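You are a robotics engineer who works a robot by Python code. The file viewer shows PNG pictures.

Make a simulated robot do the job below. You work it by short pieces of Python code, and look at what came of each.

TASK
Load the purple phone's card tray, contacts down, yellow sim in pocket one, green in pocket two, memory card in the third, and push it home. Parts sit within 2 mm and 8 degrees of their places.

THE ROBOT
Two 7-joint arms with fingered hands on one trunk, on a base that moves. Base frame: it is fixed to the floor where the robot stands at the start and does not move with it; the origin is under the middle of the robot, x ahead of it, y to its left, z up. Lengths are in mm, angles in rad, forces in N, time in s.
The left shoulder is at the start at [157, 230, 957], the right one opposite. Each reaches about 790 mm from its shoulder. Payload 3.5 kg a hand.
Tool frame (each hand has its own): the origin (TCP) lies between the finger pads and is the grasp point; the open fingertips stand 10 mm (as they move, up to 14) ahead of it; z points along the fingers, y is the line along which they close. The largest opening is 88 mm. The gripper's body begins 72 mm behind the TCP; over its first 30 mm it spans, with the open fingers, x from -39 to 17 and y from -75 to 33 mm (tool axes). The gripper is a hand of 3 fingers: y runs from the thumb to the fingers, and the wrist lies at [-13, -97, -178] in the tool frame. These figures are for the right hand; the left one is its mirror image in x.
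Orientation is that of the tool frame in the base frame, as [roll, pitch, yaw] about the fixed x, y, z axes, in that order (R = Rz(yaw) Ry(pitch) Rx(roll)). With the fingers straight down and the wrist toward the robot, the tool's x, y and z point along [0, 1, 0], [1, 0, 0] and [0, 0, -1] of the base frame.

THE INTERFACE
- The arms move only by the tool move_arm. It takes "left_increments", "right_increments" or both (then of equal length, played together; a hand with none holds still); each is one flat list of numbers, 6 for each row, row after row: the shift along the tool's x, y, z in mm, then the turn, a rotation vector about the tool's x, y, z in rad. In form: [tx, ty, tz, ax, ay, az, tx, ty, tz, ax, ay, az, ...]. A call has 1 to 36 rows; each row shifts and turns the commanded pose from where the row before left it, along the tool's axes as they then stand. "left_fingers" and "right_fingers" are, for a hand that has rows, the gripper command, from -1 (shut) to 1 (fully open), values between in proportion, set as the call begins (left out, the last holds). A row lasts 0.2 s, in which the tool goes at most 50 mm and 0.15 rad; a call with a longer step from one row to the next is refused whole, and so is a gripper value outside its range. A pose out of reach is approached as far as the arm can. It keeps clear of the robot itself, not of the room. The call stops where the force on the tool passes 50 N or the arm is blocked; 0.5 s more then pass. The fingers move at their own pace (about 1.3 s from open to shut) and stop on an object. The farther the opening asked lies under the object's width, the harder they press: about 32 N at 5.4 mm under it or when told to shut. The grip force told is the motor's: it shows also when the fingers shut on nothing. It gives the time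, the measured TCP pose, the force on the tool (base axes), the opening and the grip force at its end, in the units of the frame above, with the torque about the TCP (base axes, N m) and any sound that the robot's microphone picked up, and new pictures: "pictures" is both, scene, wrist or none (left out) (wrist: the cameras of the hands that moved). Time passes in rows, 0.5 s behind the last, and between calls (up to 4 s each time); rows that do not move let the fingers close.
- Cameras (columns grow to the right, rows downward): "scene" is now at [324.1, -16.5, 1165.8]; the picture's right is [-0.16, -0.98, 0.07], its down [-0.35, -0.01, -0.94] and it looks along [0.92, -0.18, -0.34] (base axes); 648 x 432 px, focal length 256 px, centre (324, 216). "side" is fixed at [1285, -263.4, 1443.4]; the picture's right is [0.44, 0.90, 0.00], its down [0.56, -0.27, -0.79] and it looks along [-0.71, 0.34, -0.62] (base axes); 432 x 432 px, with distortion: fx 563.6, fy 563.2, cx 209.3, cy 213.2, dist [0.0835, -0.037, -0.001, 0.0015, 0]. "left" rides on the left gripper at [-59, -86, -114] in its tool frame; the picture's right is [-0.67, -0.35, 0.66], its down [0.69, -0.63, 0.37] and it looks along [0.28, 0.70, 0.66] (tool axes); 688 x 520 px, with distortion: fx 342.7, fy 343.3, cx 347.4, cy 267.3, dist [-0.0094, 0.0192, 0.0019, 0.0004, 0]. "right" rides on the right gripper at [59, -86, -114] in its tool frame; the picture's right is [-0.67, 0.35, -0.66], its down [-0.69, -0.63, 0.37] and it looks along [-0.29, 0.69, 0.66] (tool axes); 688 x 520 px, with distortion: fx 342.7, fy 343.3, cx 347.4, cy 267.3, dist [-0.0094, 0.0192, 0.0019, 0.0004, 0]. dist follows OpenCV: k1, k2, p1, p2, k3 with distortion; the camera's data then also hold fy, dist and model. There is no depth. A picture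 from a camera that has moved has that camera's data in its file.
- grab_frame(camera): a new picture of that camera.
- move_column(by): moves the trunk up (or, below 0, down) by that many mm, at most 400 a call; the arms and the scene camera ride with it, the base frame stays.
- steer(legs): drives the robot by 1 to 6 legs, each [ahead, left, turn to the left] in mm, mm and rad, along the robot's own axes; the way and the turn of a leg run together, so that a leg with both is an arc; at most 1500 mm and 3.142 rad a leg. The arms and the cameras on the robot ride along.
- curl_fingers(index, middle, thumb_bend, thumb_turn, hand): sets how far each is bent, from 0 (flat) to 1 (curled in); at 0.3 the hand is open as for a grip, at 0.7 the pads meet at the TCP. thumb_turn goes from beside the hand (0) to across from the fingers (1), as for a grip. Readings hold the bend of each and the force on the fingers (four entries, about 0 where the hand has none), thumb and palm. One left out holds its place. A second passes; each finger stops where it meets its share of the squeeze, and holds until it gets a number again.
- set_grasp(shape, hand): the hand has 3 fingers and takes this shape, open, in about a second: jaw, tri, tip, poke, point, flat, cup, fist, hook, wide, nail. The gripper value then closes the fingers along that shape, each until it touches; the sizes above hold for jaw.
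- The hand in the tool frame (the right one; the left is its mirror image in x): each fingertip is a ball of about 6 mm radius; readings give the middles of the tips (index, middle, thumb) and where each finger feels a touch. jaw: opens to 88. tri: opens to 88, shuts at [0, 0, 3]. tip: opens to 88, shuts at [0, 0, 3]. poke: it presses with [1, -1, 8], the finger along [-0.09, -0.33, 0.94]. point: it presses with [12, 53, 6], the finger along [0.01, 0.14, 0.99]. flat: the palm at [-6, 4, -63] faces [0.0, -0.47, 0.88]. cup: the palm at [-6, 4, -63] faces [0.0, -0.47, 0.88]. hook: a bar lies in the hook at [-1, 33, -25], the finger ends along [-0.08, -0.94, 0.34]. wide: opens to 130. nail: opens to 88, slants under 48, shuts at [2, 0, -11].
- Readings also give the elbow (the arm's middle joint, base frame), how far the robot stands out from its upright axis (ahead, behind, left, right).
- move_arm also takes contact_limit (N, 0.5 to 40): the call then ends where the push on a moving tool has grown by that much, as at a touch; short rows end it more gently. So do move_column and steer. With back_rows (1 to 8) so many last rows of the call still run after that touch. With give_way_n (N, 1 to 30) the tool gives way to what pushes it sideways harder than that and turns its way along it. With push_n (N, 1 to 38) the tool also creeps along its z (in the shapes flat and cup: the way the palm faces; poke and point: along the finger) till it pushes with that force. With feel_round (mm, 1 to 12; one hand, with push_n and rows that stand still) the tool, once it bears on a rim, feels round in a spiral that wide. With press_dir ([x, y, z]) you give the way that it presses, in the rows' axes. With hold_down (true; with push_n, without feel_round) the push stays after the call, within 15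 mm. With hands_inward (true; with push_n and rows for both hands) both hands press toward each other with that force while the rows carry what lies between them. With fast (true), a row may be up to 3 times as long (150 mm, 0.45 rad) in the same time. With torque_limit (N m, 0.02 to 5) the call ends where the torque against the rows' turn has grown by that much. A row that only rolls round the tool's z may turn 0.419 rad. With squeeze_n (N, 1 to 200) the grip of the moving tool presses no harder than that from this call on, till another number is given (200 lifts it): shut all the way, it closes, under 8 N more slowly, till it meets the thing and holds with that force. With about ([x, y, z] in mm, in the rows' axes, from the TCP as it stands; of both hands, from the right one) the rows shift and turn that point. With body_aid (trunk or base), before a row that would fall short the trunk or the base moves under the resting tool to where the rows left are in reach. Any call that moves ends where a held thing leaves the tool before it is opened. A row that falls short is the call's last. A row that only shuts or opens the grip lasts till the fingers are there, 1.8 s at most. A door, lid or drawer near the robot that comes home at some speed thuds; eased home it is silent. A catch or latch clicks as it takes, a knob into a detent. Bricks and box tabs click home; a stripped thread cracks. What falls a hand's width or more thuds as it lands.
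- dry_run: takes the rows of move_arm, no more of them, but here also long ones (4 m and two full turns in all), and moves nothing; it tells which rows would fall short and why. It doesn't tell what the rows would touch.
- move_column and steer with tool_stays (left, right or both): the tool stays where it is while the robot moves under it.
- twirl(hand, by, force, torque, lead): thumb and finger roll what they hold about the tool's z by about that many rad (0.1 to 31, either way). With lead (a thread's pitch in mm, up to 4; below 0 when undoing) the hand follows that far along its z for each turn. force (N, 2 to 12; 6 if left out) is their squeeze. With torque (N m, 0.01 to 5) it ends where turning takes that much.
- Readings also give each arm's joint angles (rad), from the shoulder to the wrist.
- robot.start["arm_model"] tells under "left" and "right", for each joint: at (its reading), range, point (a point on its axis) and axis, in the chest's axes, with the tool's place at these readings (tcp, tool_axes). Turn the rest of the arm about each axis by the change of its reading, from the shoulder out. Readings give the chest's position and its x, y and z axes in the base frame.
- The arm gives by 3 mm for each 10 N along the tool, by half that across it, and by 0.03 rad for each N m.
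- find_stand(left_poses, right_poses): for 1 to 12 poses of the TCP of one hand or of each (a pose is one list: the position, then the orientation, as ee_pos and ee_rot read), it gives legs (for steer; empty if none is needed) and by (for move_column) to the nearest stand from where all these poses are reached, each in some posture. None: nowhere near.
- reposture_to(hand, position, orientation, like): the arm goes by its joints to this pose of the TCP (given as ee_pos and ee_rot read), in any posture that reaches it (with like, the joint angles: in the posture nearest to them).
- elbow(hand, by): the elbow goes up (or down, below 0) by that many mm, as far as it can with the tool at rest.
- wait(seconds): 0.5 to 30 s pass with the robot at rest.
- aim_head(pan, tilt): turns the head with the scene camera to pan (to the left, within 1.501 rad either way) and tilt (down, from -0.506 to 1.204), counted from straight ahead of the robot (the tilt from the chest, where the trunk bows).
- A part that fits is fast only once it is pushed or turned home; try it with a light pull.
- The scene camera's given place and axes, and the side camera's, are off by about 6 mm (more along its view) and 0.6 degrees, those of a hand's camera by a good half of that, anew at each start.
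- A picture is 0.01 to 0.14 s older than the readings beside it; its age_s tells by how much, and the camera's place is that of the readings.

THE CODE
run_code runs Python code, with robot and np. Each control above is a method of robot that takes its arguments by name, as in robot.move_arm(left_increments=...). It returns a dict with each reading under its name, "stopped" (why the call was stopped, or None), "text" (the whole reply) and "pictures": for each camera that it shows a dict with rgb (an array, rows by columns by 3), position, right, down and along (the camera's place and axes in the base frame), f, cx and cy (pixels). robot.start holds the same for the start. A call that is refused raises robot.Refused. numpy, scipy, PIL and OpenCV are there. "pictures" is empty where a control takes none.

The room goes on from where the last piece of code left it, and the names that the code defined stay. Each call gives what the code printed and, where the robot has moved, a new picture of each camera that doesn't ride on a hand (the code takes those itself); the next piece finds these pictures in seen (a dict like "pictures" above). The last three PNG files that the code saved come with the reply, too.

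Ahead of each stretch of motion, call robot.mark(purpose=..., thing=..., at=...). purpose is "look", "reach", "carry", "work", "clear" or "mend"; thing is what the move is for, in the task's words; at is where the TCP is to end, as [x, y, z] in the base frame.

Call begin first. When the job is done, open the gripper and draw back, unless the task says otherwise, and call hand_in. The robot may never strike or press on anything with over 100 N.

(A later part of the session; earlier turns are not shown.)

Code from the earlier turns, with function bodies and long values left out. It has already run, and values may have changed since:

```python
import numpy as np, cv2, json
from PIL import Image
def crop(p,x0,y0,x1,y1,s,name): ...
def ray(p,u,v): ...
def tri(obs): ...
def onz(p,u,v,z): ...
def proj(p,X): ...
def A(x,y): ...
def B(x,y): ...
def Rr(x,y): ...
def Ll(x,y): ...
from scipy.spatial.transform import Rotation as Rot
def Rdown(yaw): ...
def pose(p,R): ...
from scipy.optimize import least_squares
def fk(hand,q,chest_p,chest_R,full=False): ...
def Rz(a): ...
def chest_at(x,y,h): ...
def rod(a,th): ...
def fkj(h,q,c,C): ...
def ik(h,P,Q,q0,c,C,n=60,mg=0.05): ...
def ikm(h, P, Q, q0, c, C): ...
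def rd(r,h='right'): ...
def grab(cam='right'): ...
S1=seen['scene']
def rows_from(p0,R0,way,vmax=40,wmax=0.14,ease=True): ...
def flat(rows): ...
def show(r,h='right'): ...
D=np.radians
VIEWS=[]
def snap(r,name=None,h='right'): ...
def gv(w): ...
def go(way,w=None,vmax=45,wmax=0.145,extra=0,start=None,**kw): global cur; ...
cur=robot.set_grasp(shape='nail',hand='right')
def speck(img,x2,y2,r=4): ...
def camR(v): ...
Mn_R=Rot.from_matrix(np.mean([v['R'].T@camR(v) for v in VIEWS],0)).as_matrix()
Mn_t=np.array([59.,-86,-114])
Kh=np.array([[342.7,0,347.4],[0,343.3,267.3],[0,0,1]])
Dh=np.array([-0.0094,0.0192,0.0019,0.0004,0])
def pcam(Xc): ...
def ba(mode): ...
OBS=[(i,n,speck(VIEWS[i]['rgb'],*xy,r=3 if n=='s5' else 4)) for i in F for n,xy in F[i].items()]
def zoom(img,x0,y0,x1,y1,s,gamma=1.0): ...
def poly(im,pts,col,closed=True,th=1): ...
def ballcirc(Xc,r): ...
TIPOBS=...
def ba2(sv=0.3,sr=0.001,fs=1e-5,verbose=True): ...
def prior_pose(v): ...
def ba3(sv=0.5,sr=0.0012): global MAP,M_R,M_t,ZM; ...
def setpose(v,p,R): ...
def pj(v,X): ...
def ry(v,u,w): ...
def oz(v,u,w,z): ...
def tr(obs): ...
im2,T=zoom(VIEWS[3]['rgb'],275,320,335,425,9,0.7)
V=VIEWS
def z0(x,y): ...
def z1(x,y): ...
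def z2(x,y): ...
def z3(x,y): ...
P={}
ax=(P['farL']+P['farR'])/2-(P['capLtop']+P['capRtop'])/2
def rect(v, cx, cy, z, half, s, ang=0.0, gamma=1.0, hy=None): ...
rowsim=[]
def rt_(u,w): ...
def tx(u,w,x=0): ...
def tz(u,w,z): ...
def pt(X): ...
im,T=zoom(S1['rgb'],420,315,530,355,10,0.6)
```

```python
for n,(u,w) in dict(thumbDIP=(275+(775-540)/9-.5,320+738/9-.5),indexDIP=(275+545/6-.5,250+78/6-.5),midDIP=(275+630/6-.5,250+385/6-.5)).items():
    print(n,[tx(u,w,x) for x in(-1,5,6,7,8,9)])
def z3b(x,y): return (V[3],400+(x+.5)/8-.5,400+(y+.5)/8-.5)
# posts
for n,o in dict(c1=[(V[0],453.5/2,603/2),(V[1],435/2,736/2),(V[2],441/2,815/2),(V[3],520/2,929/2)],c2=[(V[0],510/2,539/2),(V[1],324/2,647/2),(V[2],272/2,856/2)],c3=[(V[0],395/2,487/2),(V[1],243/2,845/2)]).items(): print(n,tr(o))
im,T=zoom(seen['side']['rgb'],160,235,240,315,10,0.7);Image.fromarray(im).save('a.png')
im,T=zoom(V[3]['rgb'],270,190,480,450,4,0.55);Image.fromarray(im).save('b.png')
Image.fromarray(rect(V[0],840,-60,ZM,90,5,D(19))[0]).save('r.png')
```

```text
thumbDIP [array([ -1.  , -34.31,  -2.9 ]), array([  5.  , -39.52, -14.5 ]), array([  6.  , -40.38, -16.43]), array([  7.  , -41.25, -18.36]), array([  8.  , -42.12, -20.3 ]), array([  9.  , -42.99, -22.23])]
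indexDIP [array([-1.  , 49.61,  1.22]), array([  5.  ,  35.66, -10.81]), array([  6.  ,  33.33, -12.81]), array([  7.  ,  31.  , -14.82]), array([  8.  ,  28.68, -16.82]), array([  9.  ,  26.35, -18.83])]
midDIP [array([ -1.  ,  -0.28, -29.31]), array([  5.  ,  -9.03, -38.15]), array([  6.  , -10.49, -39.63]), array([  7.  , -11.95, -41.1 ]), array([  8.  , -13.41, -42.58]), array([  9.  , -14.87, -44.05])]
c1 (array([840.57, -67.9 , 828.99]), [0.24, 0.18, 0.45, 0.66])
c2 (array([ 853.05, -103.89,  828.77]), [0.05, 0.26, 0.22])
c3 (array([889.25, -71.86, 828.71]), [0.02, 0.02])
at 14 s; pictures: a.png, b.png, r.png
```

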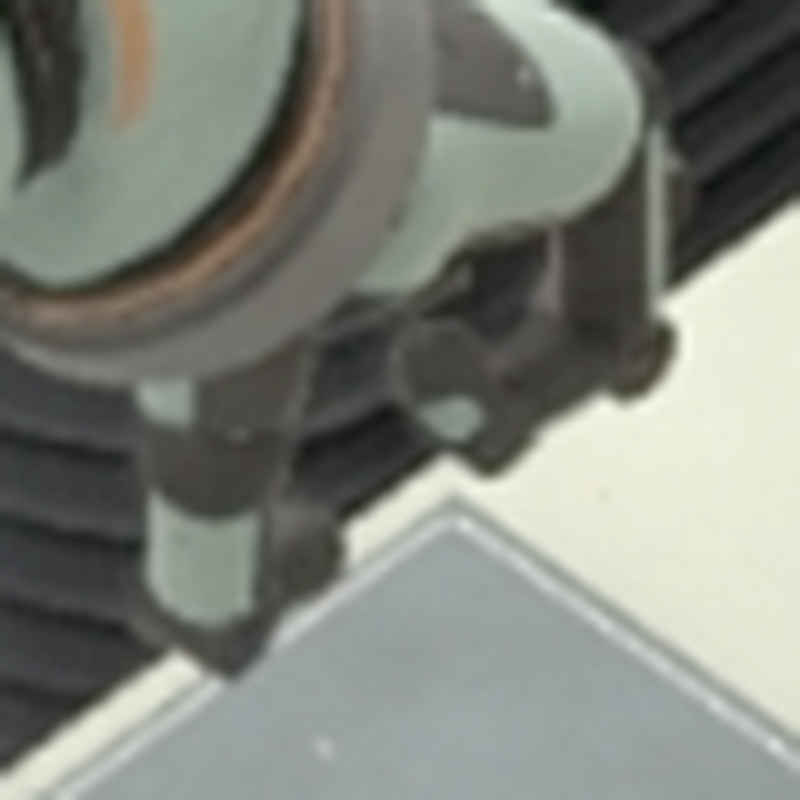

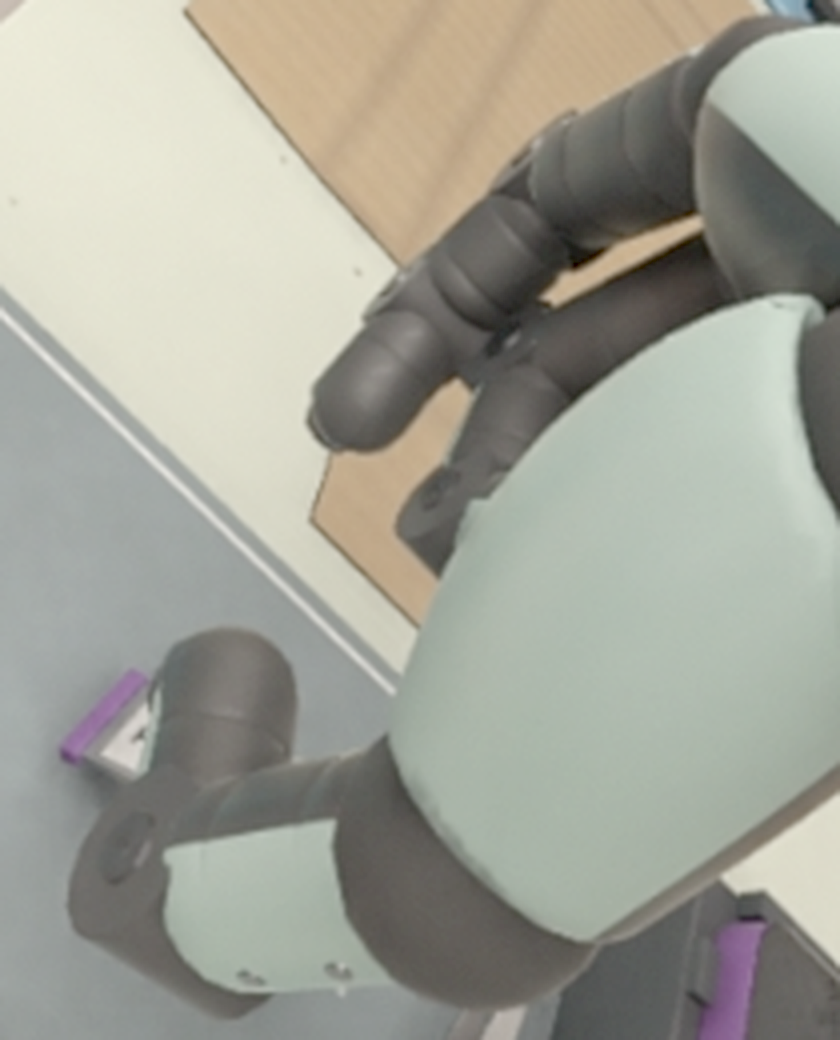

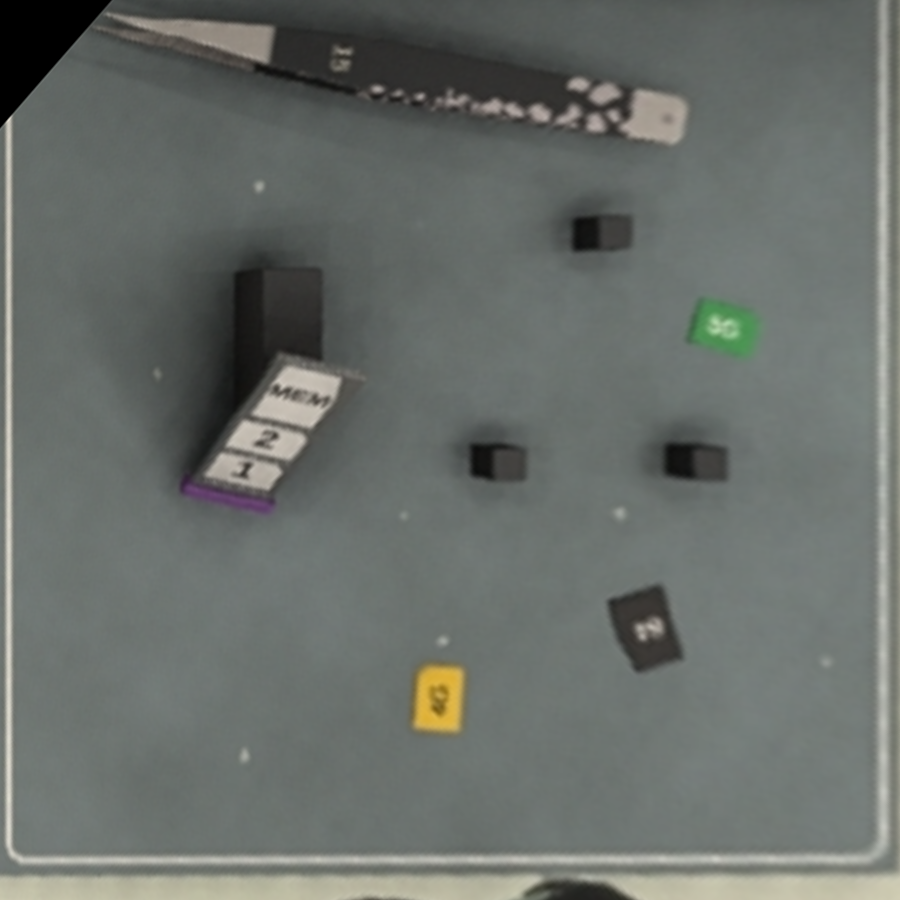

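```python
def trayR(head,tilt,roll=0):
    # columns: a (toward far end), l (left), n (up)
    return Rz(head)@Rot.from_rotvec([0,-tilt,0]).as_matrix()@Rot.from_rotvec([roll,0,0]).as_matrix()
def toolfor(TR): return np.column_stack([-TR[:,0],TR[:,1],-TR[:,2]])
TR0=trayR(D(5.8),D(49.3));far=(P['farL']+P['farR'])/2
G=far-9*TR0[:,0]-0.6*TR0[:,2];Rg=toolfor(TR0);Tg=np.array([0.4,-0.65,-10.5])
Pg=G-Rg@Tg;print(G,Pg)
def loc(v,feats=None,sv=0.5,sr=0.0012,verbose=True):
    p0,R0=prior_pose(v);setpose(v,p0,R0);ob=[]
    g=v['rgb'].astype(float).mean(2)
    for n,X in MAP.items():
        if feats is not None and n not in feats: continue
        if ((X-v['c'])@v['C'])[2]<20: continue
        u,w=pj(v,X)[0]
        if not(7<u<680 and 7<w<513): continue
        try: uu,ww=speck(v['rgb'],2*u+.5,2*w+.5,r=4)
        except Exception: continue
        if not np.isfinite(uu+ww) or not(6<uu<681 and 6<ww<514): continue
        iu,iw=int(round(uu)),int(round(ww));win=g[iw-5:iw+6,iu-5:iu+6];ring=np.r_[win[0],win[-1],win[:,0],win[:,-1]]
        con=g[iw,iu]-np.median(ring)
        if con>12 and ring.std()<6 and np.hypot(uu-u,ww-w)<5: ob.append((n,X,np.array([uu,ww])))
    def f(d):
        setpose(v,p0+d[:3],Rot.from_rotvec(d[3:]).as_matrix()@R0)
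        return np.r_[np.concatenate([(pj(v,X)[0]-uv)/0.2 for n,X,uv in ob]) if ob else [],d/np.array([sv]*3+[sr]*3)]
    s=least_squares(f,np.zeros(6),x_scale=[1,1,1,.003,.003,.003],loss='soft_l1',f_scale=2);r=f(s.x);v['ob']=ob
    if verbose: print('loc',[o[0] for o in ob],'d',s.x.round(4),'res',(r[:-6]*0.2).round(2),'\n   P',v['P'].round(2),'yaw',np.degrees(np.arctan2(v['Q'][1,1],v['Q'][0,1])).round(2),'z',v['Q'][:,2].round(4))
    return v['P'],v['Q']
print(V[3]['P'],V[3]['Q'][:,2]);loc(V[3])
way=[(Pg-Rg[:,2]*22+[0,0,4],Rg),(Pg,Rg)]
rows=rows_from(V[3]['P'],V[3]['Q'],way,45,0.145);print(len(rows))
print(robot.dry_run(right_increments=flat(rows))['text'])
```

```text
[838.49871084 -17.8671193  848.17053193] [846.61218716 -16.38963777 841.62675243]
[797.93826542 -38.36806918 890.76041546] [ 0.00344668 -0.00322068 -0.99998887]
loc ['s3', 's4', 's5', 's6'] d [-0.2098  0.1116  0.1489 -0.     -0.0001  0.0005] res [-0.04 -0.04  0.06 -0.03 -0.1   0.04  0.08  0.  ] 
   P [797.96 -38.36 890.73] yaw 109.89 z [ 0.0034 -0.0032 -1.    ]
8
every row is in reach
right fingertips at the last pose, as now bent (base frame): [[837.0, 2.0, 849.0], [822.0, -23.0, 874.0], [840.0, -39.0, 850.0]]
at 14 s; pictures: scene, side
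```

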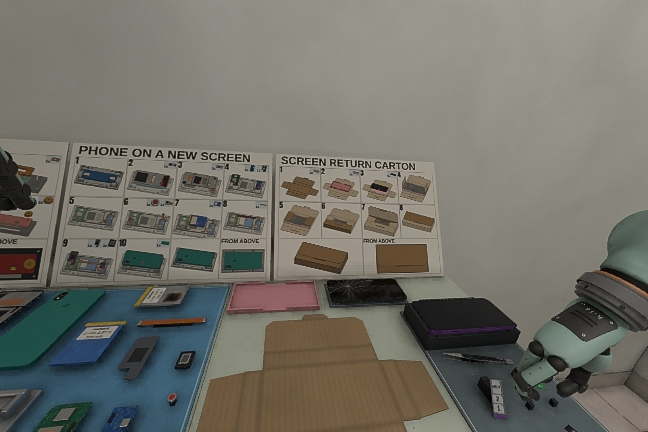

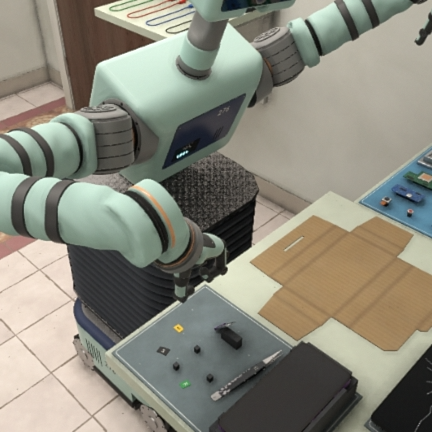

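```python
robot.mark(purpose="reach",thing="card tray",at=[float(x) for x in Pg])
def mv(way,**kw):
    v=VIEWS[-1]
    go(way,start=(v['P'],v['Q']),**kw)
    v=snap(cur);loc(v)
    print('   err',(v['P']-way[-1][0]).round(2),'rot deg',np.degrees(Rot.from_matrix(v['Q']@way[-1][1].T).as_rotvec()).round(2))
    return v
v=mv([(Pg-Rg[:,2]*18,Rg)],extra=1)
def traylines(O,TR,L=42.4,W=16):
    # O: centre of far end, top face
    f=lambda s,w,n=0:O+TR@np.array([s-L,w,n])
    return [np.array([f(2,W/2),f(L,W/2),f(L,-W/2),f(2,-W/2)]),np.array([f(0,9,.7),f(2,9,.7),f(2,-9,.7),f(0,-9,.7)])]
im,T=zoom(v['rgb'],230,250,430,450,5,0.7)
for l in traylines(far,TR0): poly(im,T(pj(v,l)),(255,0,0))
Image.fromarray(im).save('a.png');Image.fromarray(v['rgb']).resize((1376,1040),Image.BICUBIC).save('r.png')
```

```text
t 15.7 stop None | pos [833.5 -17.9 854.3] yaw 95.8 z [ 0.756  0.079 -0.65 ] | F [0.2, 0.3, 0.4] w 28.1 g 0.0
   tips [[0.0, 19.7, -10.6], [-6.9, -3.5, -40.1], [1.9, -21.3, -12.5]] ff [0.0, 0.0, 0.0, 0.0, 0.1, 0.0] q [2.157, 2.168, -1.761, 2.426, -1.785, 0.471, 2.224]
    ["right joints allow a turn about the tool's z of: [0.0, -3.316]"]
view 4
loc ['s3', 's4', 's5'] d [ 1.0017  1.0907 -2.1189  0.0002 -0.0006  0.0004] res [-0.11  0.13  0.03 -0.06  0.05 -0.08] 
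   P [834.61 -16.29 851.85] yaw 95.85 z [ 0.7563  0.0796 -0.6494]
   err [ 1.57  1.47 -1.52] rot deg [ 0.21 -0.18  0.05]
at 16 s; pictures: scene, side, a.png, r.png
```

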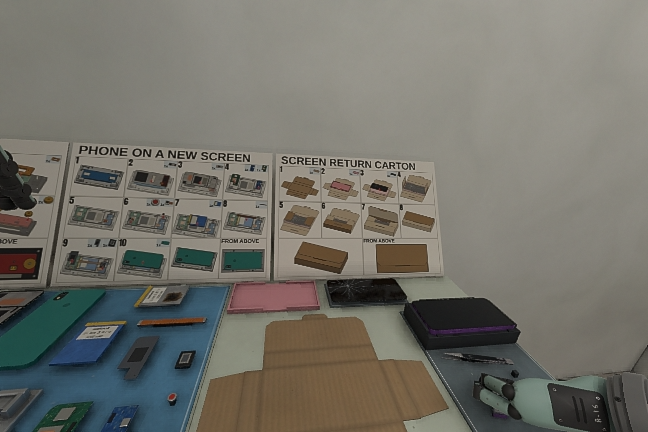

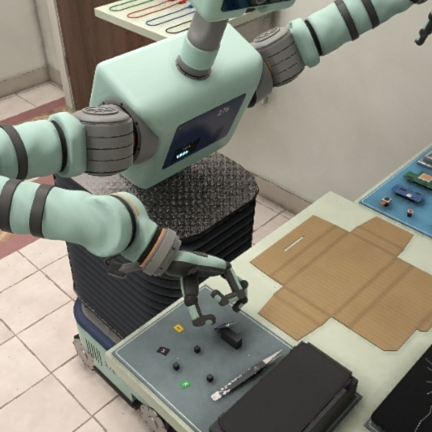

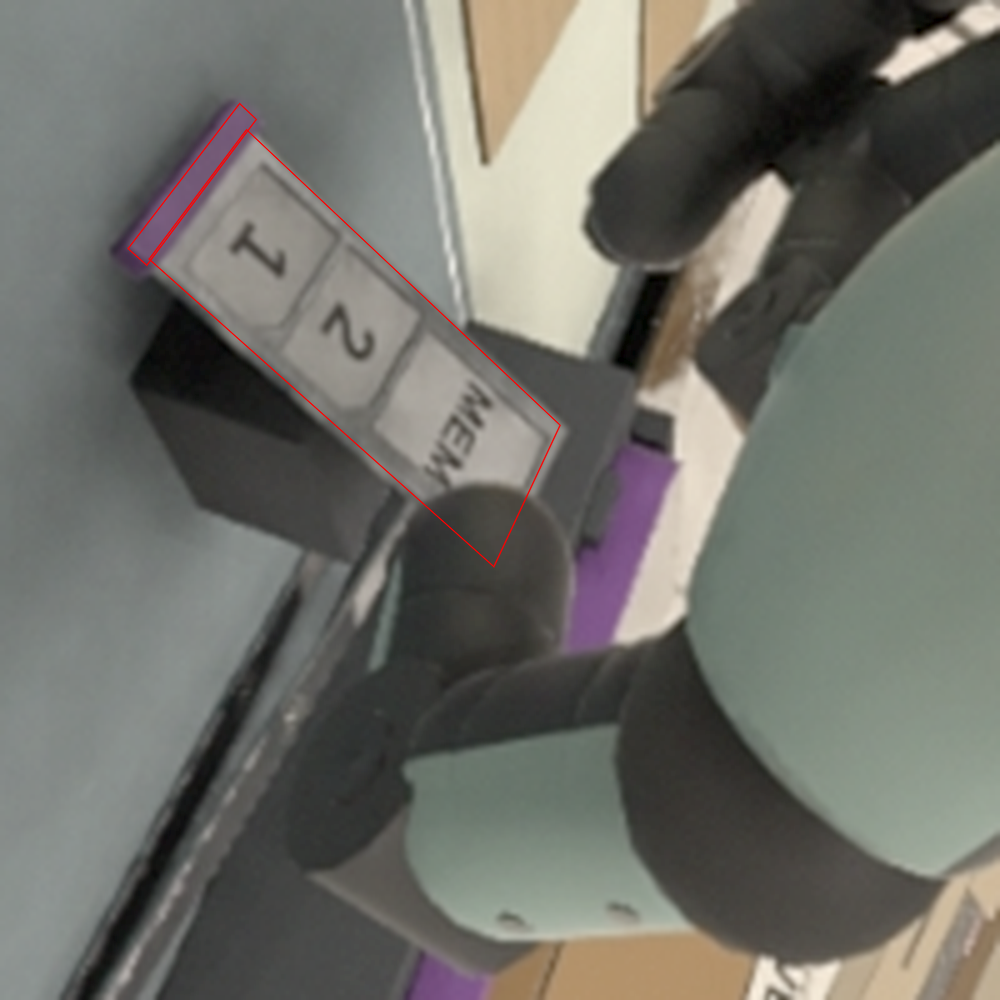

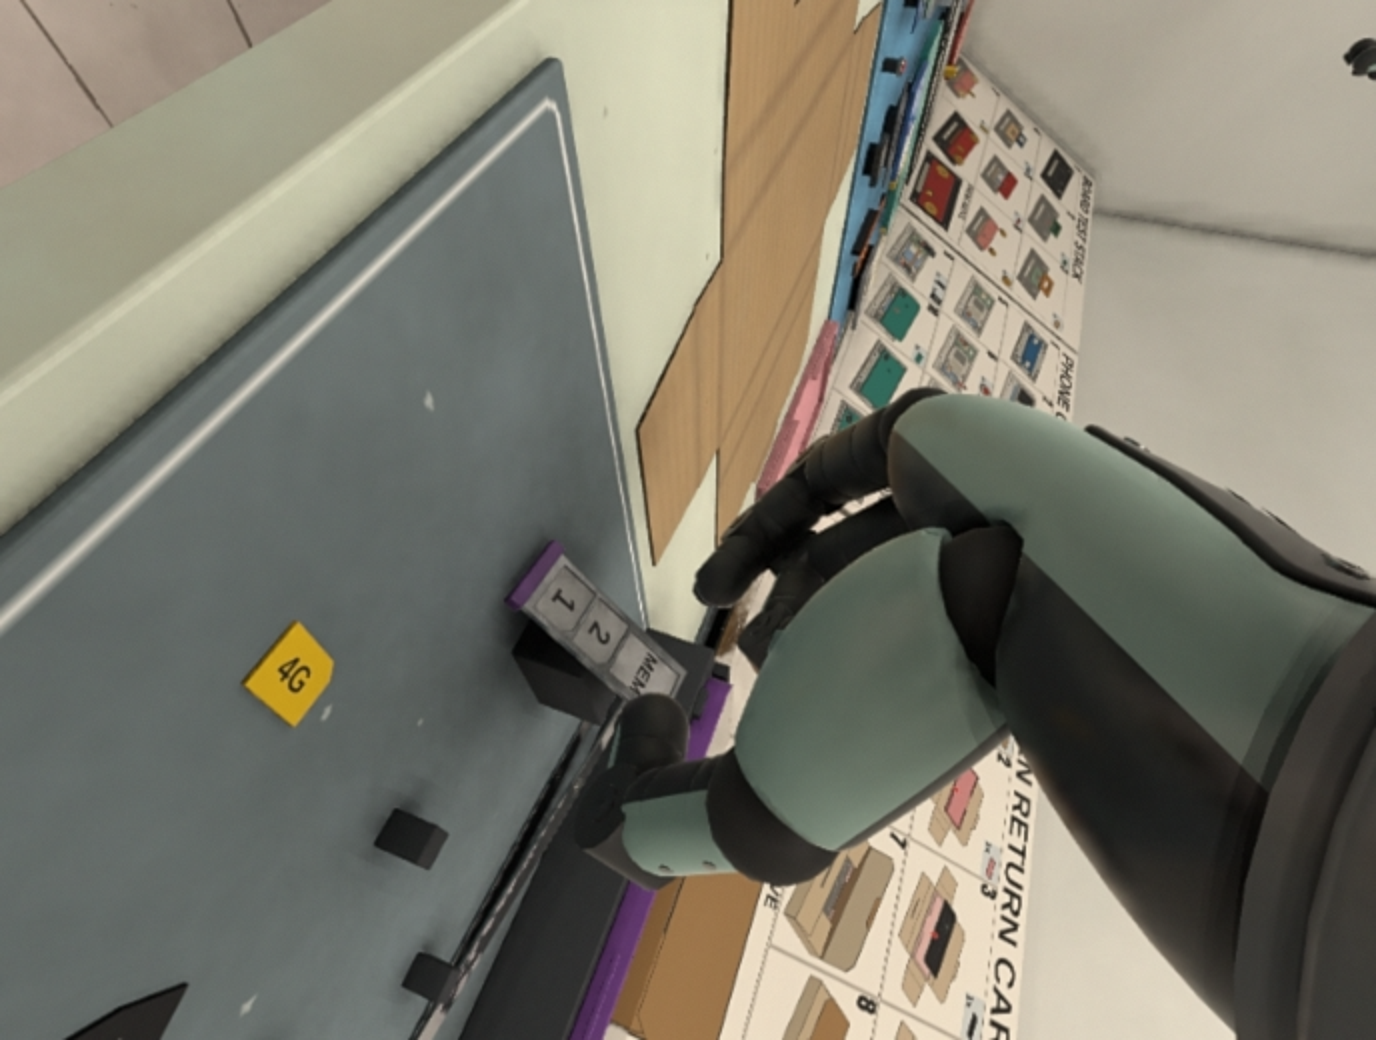

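```python
def addview(i):
    global OBS
    OBS=[o for o in OBS if o[0]!=i]+[(i,n,tuple(uv)) for n,X,uv in VIEWS[i]['ob']]
addview(4);OBS.append((4,'s6',speck(V[4]['rgb'],248,1005,r=6)))
ba3()
for v in V: print((v['P']-v['tcp']).round(2),(v['P']+v['Q']@Mn_t-v['position']).round(2))
a,T=zoom(V[4]['rgb'],300,330,360,380,10,0.6);b,T=zoom(V[3]['rgb'],300,330,360,380,10,0.6);Image.fromarray(np.hstack([a,b])).save('a.png')
```

```text
[ -3.0292   3.1063   1.5462  -0.0015   0.0008  -0.0027 823.1159] cost 41.50409828478157 rms px 0.049143275424710024 tips [ 1.2  1.6  0.5  2.   0.7 -0.  -1.5 -1.4]
 sd [0.4996 0.5407 0.6028 0.002  0.0014 0.0016 0.6209]
[[ 0.3778 -0.1637 -0.2796  0.0006  0.0001 -0.0001]
 [ 0.2022 -0.0679  0.0145  0.0003 -0.0002 -0.0004]
 [-0.9462  0.0913  0.3795 -0.      0.0003 -0.0007]
 [-0.24   -0.3226  0.7575 -0.0002 -0.0001  0.0006]
 [ 0.6062  0.463  -0.8719  0.     -0.0004  0.0007]]
[ 0.02 -0.21 -1.04] [ 0.76 -0.18  0.54]
[ 0.96 -0.51  0.56] [-0.59  0.3  -0.52]
[-0.86  0.38  0.56] [-1.06 -0.23  0.18]
[-0.17 -0.39  0.14] [-0.27 -0.25  1.39]
[ 0.71  0.98 -1.21] [ 0.56 -0.13 -0.58]
at 16 s; pictures: a.png
```

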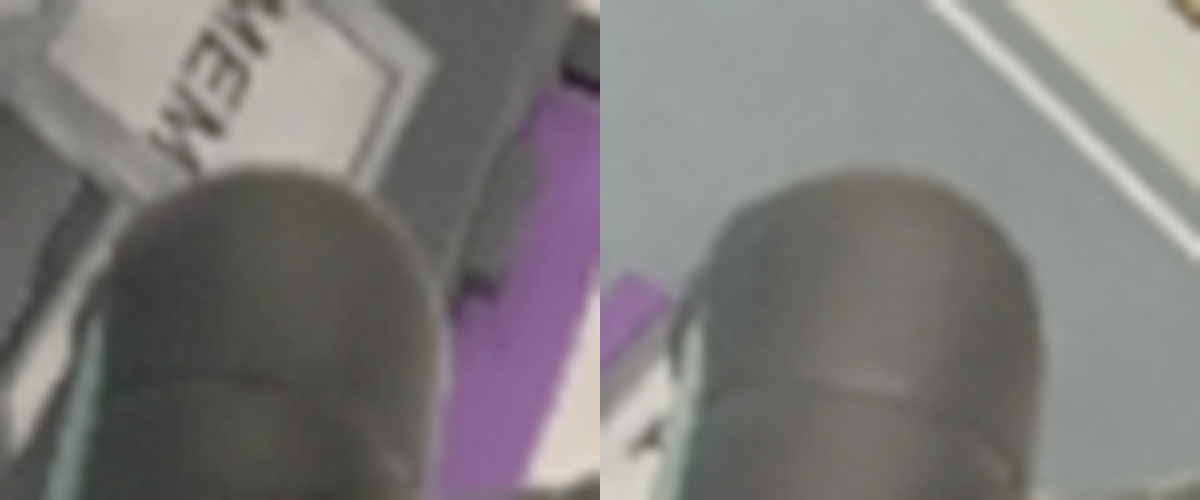

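```python
def z4(x,y): return (V[4],230+(x+.5)/5-.5,250+(y+.5)/5-.5)
PO=dict(farL=[z0(395,385),z1(735,650),z4(566,428)],farR=[z0(642,250),z1(555,418)],capRtop=[z0(757,700),z1(585,60),z2(128,98),z3(632,515)],capLtop=[z0(515,890),z3(797,337),z4(237,99)],
   blkFLt=[z0(145,245),z1(350,940),z2(447,818)],blkFRt=[z0(280,118),z1(200,828),z2(315,868)],blkFRb=[z1(50,815),z2(166,868),z4(348,562)],blkNRb=[z1(365,285),z2(95,382),z4(132,380)],blkNRt=[z1(505,265),z4(295,442)],
   c1=[(V[0],453.5/2,603/2),(V[1],435/2,736/2),(V[2],441/2,815/2),(V[3],520/2,929/2)],c2=[(V[0],510/2,539/2),(V[1],324/2,647/2),(V[2],272/2,856/2)],c3=[(V[0],395/2,487/2),(V[1],243/2,845/2)])
def retri():
    for n,o in PO.items(): P[n],e=tr(o);print(n,P[n],e)
retri()
far=(P['farL']+P['farR'])/2
def rect3(v,O,TR,a0,a1,l0,l1,s,gamma=1.0):
    # picture right = +a, picture up = +l
    nx,ny=int(round((a1-a0)*s)),int(round((l1-l0)*s));a,b=np.meshgrid(a0+(np.arange(nx)+.5)/s,l1-(np.arange(ny)+.5)/s)
    X=O+a.reshape(-1,1)*TR[:,0]+b.reshape(-1,1)*TR[:,1]
    uv=pj(v,X).reshape(ny,nx,2).astype(np.float32)
    im=cv2.remap(v['rgb'],uv[...,0],uv[...,1],cv2.INTER_CUBIC)
    if gamma!=1: im=(255*(im/255.)**gamma).astype(np.uint8)
    return np.ascontiguousarray(im),(lambda al:np.column_stack([(np.array(al)[:,0]-a0)*s-.5,(l1-np.array(al)[:,1])*s-.5]))
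ims=[]
for i in (4,0):
    im,T=rect3(V[i],far,TR0,-46,4,-12,12,20,0.7)
    for k in range(-45,5,5): poly(im,T([[k,-12],[k,-11]]),(255,0,0));poly(im,T([[k,12],[k,11]]),(255,0,0))
    poly(im,T([[-46,0],[4,0]]),(255,0,0));ims.append(im)
Image.fromarray(np.vstack(ims)).save('a.png')
```

```text
farL [842.62 -10.21 857.16] [0.4, 0.45, 0.28]
farR [843.63 -25.49 856.2 ] [0.17, 0.17]
capRtop [816.25 -29.6  825.8 ] [0.07, 0.06, 0.16, 0.15]
capLtop [814.37 -11.76 825.26] [0.07, 0.08, 0.08]
blkFLt [858.5   -8.51 839.9 ] [0.21, 0.17, 0.26]
blkFRt [861.8  -18.26 840.08] [0.1, 0.26, 0.23]
blkFRb [863.12 -22.15 836.67] [2.69, 4.15, 4.95]
blkNRb [834.01 -27.87 823.54] [0.06, 0.1, 0.05]
blkNRt [833.89 -27.9  839.19] [0.22, 0.22]
c1 [839.83 -67.74 830.61] [0.25, 0.17, 0.44, 0.64]
c2 [ 852.09 -103.22  830.39] [0.04, 0.25, 0.22]
c3 [887.78 -71.7  830.27] [0.01, 0.01]
at 16 s; pictures: a.png
```

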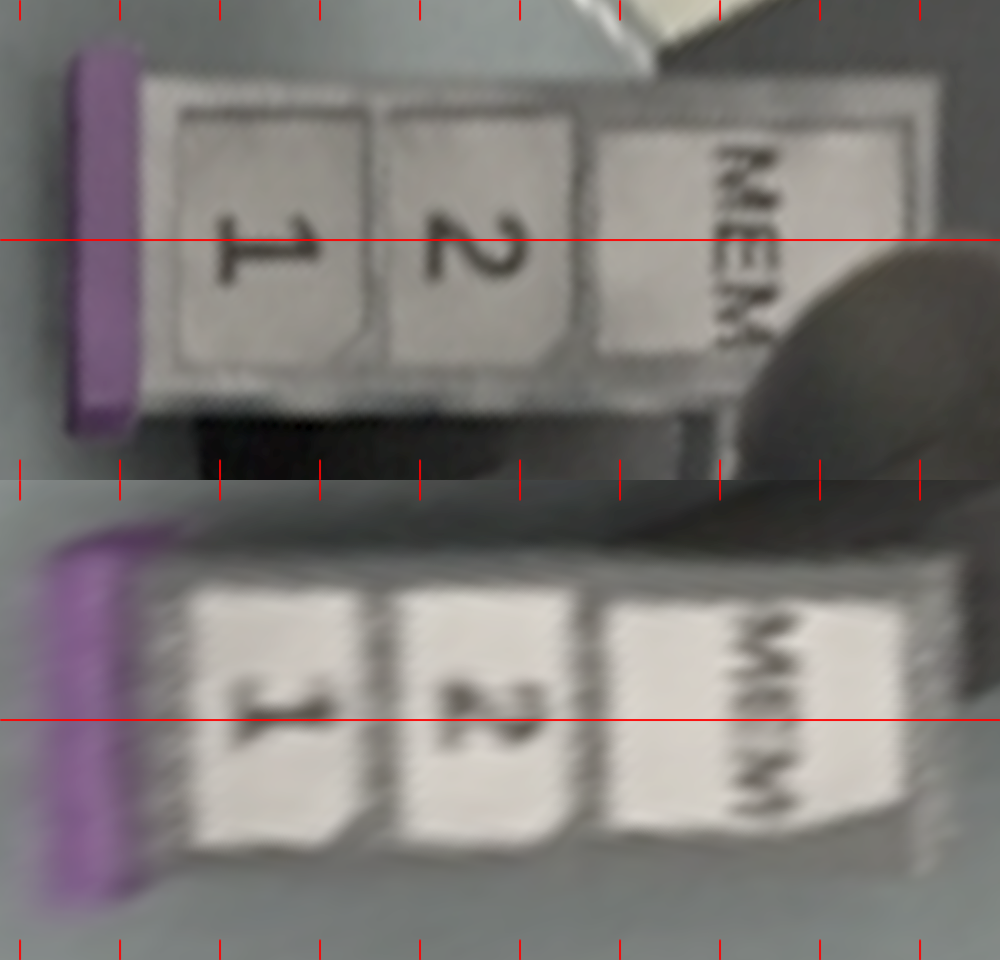

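```python
PO['blkFRb']=PO['blkFRb'][:2]
G=far-8*TR0[:,0]-0.7*TR0[:,2]+0.15*TR0[:,1];Tg=np.array([0.6,-0.7,-10.8]);Pg=G-Rg@Tg;print(Pg)
v=mv([(Pg,Rg)],vmax=7,extra=1)
def quick(v,name='a.png',box=(240,240,420,420),s=5.5,g=0.7,lines=()):
    im,T=zoom(v['rgb'],*box,s,g)
    for l in lines: poly(im,T(pj(v,l)),(255,0,0))
    Image.fromarray(im).save(name)
quick(v)
print('tray point in tool',v['Q'].T@(G-v['P']))
```

```text
[846.91218934 -16.61093755 843.57067427]
t 16.5 stop None | pos [846.3 -18.5 844.9] yaw 95.9 z [ 0.754  0.08  -0.652] | F [1.1, 0.1, 0.1] w 28.1 g 0.0
   tips [[0.0, 19.7, -10.6], [-6.9, -3.5, -40.1], [1.9, -21.3, -12.5]] ff [0.0, 0.0, 0.0, 0.0, 0.0, 0.0] q [2.14, 2.133, -1.784, 2.381, -1.773, 0.431, 2.213]
    ["right joints allow a turn about the tool's z of: [0.0, -3.316]"]
view 5
loc ['s4', 's5', 's6'] d [ 0.4253  0.3327 -0.5638  0.0002 -0.0003  0.0003] res [-0.01  0.09 -0.06 -0.01  0.05 -0.05] 
   P [846.88 -17.78 844.61] yaw 95.92 z [ 0.7548  0.0801 -0.6511]
   err [-0.03 -1.17  1.04] rot deg [ 0.16 -0.06  0.12]
tray point in tool [  1.27369949   0.49104149 -10.01030733]
at 17 s; pictures: scene, side, a.png
```

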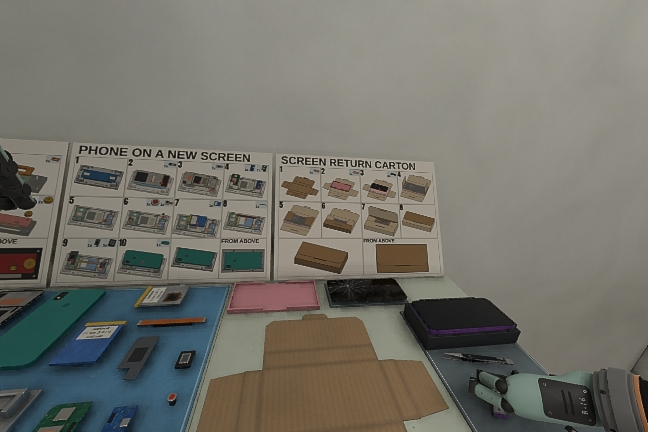

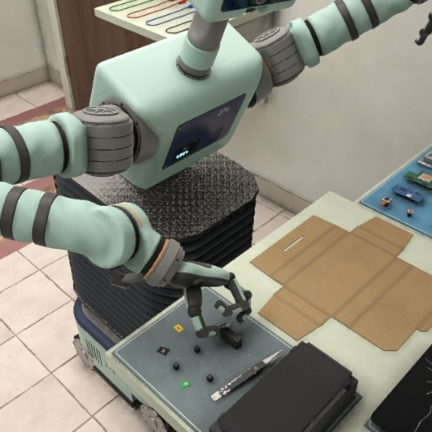

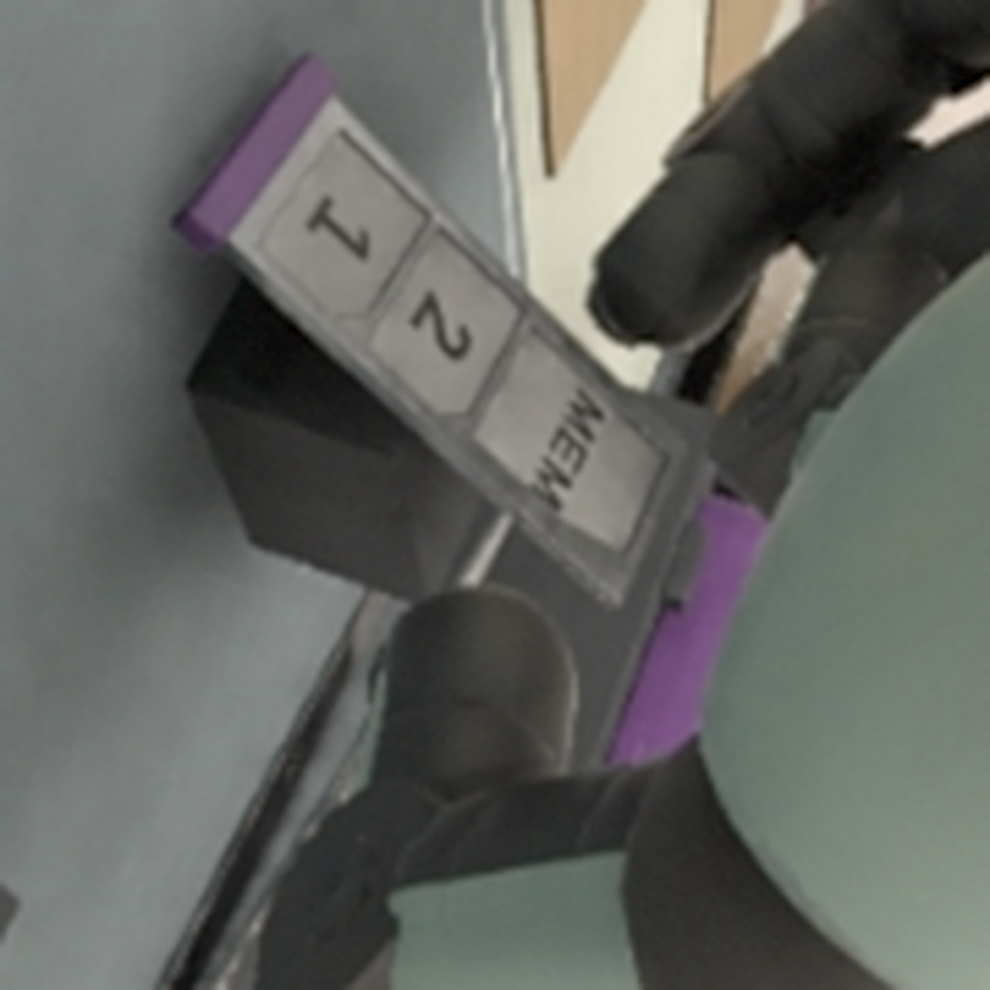

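```python
cur=robot.move_arm(right_increments=[0,0.9,1.0,0,0,0]+[0]*6*6,right_fingers=-1,squeeze_n=6);show(cur)
v=snap(cur);loc(v);quick(v)
```

```text
t 18.4 stop None | pos [847.8 -18.1 844.2] yaw 95.8 z [ 0.756  0.078 -0.65 ] | F [-0.2, 0.1, 0.1] w 10.0 g 6.4
   tips [[2.0, 10.2, -10.0], [-7.0, -3.0, -46.0], [2.2, -14.1, -12.0]] ff [5.5, 0.0, 0.1, 0.0, 5.4, 0.0] q [2.136, 2.126, -1.785, 2.379, -1.787, 0.426, 2.227]
    ["right joints allow a turn about the tool's z of: [0.0, -3.316]"]
view 6
loc ['s4', 's5'] d [-0.5614  0.4982 -0.54    0.0001  0.     -0.0001] res [-0.02 -0.07  0.01  0.03] 
   P [847.53 -17.21 843.49] yaw 95.82 z [ 0.7553  0.0781 -0.6507]
at 18 s; pictures: scene, side, a.png
```

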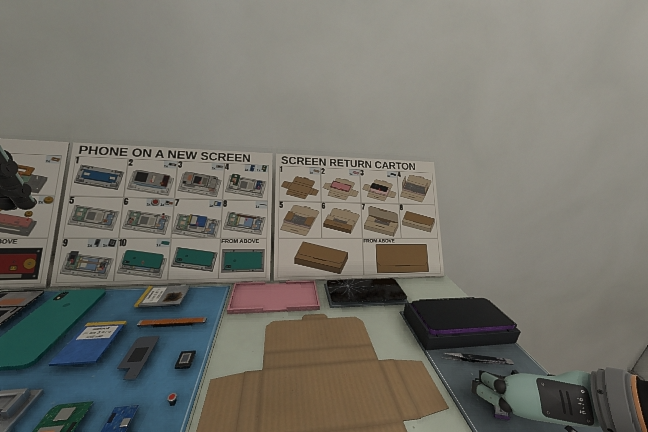

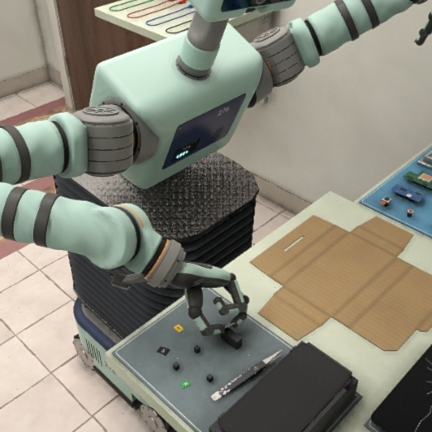

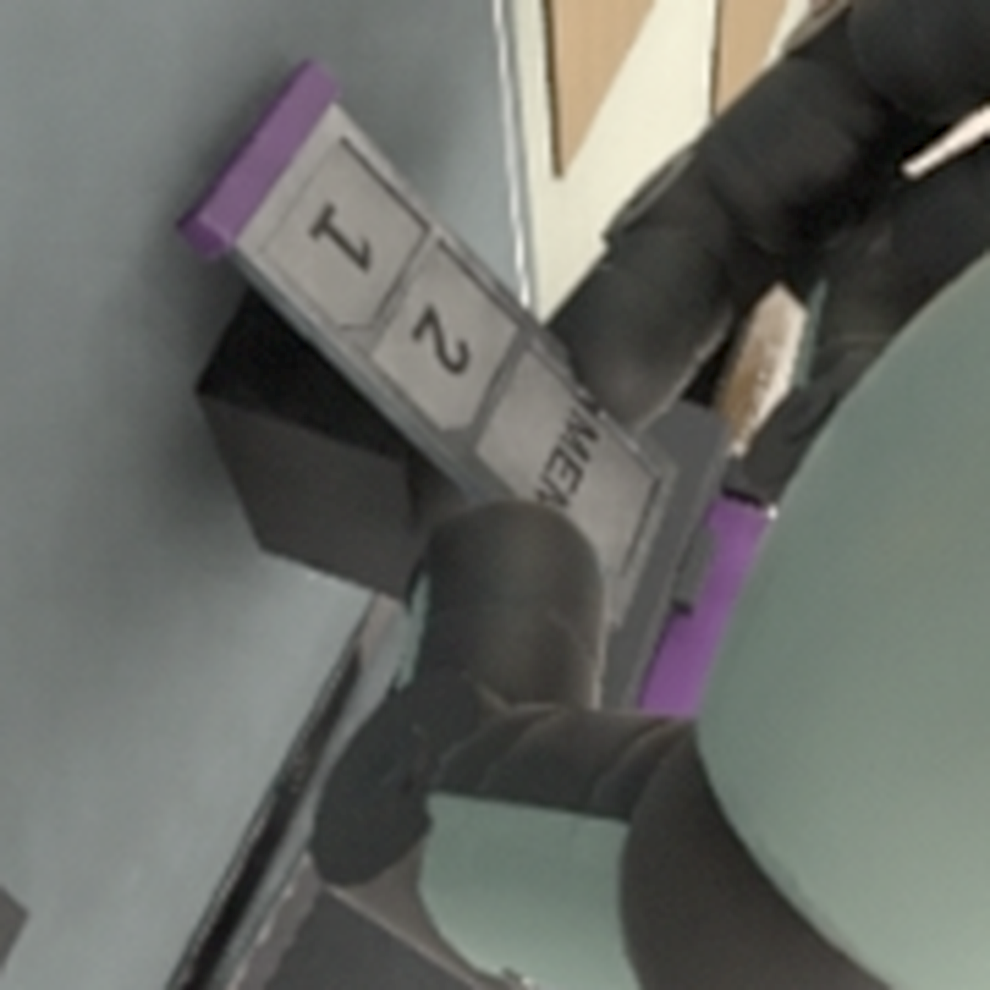

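```python
TM=dict(p1NL=(2,6.55,0),p1FL=(11.6,6.55,0),p2NL=(12.4,6.55,0),p2FL=(22,6.55,0),memNL=(22.9,5.9,0),memFL=(38.7,5.9,0),p1cut=(9.8,-6.55,0),p2cut=(20.2,-6.55,0),capOL=(-3,9,.7),capIL=(0,9,.7),capOR=(-3,-9,.7),capIR=(0,-9,.7),farL=(40.1,8.05,0),farR=(40.1,-8.05,0))
def fit_tray(obs,O0,R0,sp=3,sr=0.1):
    def f(x):
        R=R0@Rot.from_rotvec(x[3:]).as_matrix();O=O0+x[:3]
        return np.r_[np.concatenate([(pj(v,O+R@np.array(TM[n]))[0]-uv)/0.4 for v,n,uv in obs]),x[:3]/sp,x[3:]/sr]
    s=least_squares(f,np.zeros(6),x_scale=[1,1,1,.02,.02,.02]);print('res',(s.fun[:-6]*0.4).round(1).reshape(-1,2).tolist())
    return O0+s.x[:3],R0@Rot.from_rotvec(s.x[3:]).as_matrix()
def zo(v,d,x0=240,y0=240,s=5.5): return [(v,n,np.array([x0+(x+.5)/s-.5,y0+(y+.5)/s-.5])) for n,(x,y) in d.items()]
def hpr(R): return np.degrees([np.arctan2(R[1,0],R[0,0]),np.arcsin(R[2,0]),np.arcsin(R[2,1])]).round(2)
O0=far-39*TR0[:,0]
o5=zo(V[5],dict(p1NL=(340,131),p1FL=(433,218),p2NL=(440,227),memFL=(668,461),p1cut=(342,317),p2cut=(448,414),capOL=(311,54),capIL=(337,83),capOR=(186,207),capIR=(217,234)))
o6=zo(V[6],dict(p1NL=(342,137),p1FL=(432,226),p2NL=(438,237),memFL=(662,481),p1cut=(340,328),p2cut=(442,429),capOL=(312,60),capIL=(338,88),capOR=(190,212),capIR=(222,240)))
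for o,vv in((o5,V[5]),(o6,V[6])):
    O,R=fit_tray(o,O0,TR0,1,0.03);print(O.round(2),hpr(R),'grip pt in tool',(vv['Q'].T@(O+R@[31,0,-.7]-vv['P'])).round(2))
Oh=V[6]['Q'].T@(O-V[6]['P']);Rh=V[6]['Q'].T@R;print(Rh.round(3))
BH=D(19.2);BC=(P['blkNRb']+P['blkFLt'])/2;BC[2]=840.0
def tcp_for_tray(O,R):
    Q=R@Rh.T;return O-Q@Oh,Q
TRb=trayR(BH,0);Ob=BC-18.8*TRb[:,0]+[0,0,1.5]
TRm=trayR(D(11),D(27));gm=O+R@[31,0,0]+[5,1,8]
way=[tcp_for_tray(gm-31*TRm[:,0],TRm),tcp_for_tray(Ob+[0,0,7],TRb)]
print(way[-1])
robot.mark(purpose="carry",thing="card tray",at=[float(x) for x in tcp_for_tray(Ob,TRb)[0]])
v=mv(way,wmax=0.11,extra=1);quick(v);Image.fromarray(v['rgb']).resize((1376,1040),Image.BICUBIC).save('r.png')
```

```text
res [[-0.2, -0.8], [-0.4, -0.2], [-0.3, -0.5], [0.9, 0.2], [-0.8, -0.1], [-0.9, 0.4], [-0.2, 0.2], [0.4, 0.2], [0.6, -0.1], [1.0, 0.6]]
[817.64 -20.17 826.87] [ 3.44 51.06 -0.75] grip pt in tool [  1.56  -0.22 -10.94]
res [[-0.4, -0.6], [-0.4, 0.2], [-0.1, -0.4], [0.5, -0.1], [-0.6, -0.3], [-0.4, 0.1], [0.1, 0.1], [0.6, 0.4], [0.3, -0.1], [0.4, 0.7]]
[817.43 -21.06 826.65] [ 2.68 48.97 -1.04] grip pt in tool [  1.55  -1.93 -11.17]
[[-0.999 -0.034 -0.009]
 [-0.035  0.997  0.07 ]
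 [ 0.007  0.07  -0.997]]
(array([858.34200976, -11.0557914 , 836.81104212]), array([[-0.93258219, -0.36056809, -0.01676642],
       [-0.36084114,  0.93009439,  0.0686884 ],
       [-0.00917249,  0.07010759, -0.99749726]]))
t 20.6 stop None | pos [858.4 -10.5 838.4] yaw 111.2 z [-0.024  0.063 -0.998] | F [-0.4, -0.2, 0.4] w 9.9 g 5.7
   tips [[3.3, 9.4, -10.0], [-7.6, -1.8, -48.7], [2.2, -14.1, -12.0]] ff [5.7, 0.0, 0.1, 0.0, 5.7, 0.0] q [2.203, 1.642, -1.815, 1.611, -0.993, 1.492, 1.299]
    ["right joints allow a turn about the tool's z of: [1.047, -4.887]"]
view 7
loc ['s1', 's3', 's4', 's5'] d [-0.1682  0.1976 -0.3754 -0.0009  0.0005 -0.0019] res [-0.16  4.09 -0.29  0.    0.08 -0.26  0.25 -0.09] 
   P [858.45  -9.94 838.08] yaw 111.04 z [-0.0242  0.0616 -0.9978]
   err [0.11 1.12 1.27] rot deg [-0.41  0.44 -0.11]
at 21 s; pictures: scene, side, a.png, r.png
```

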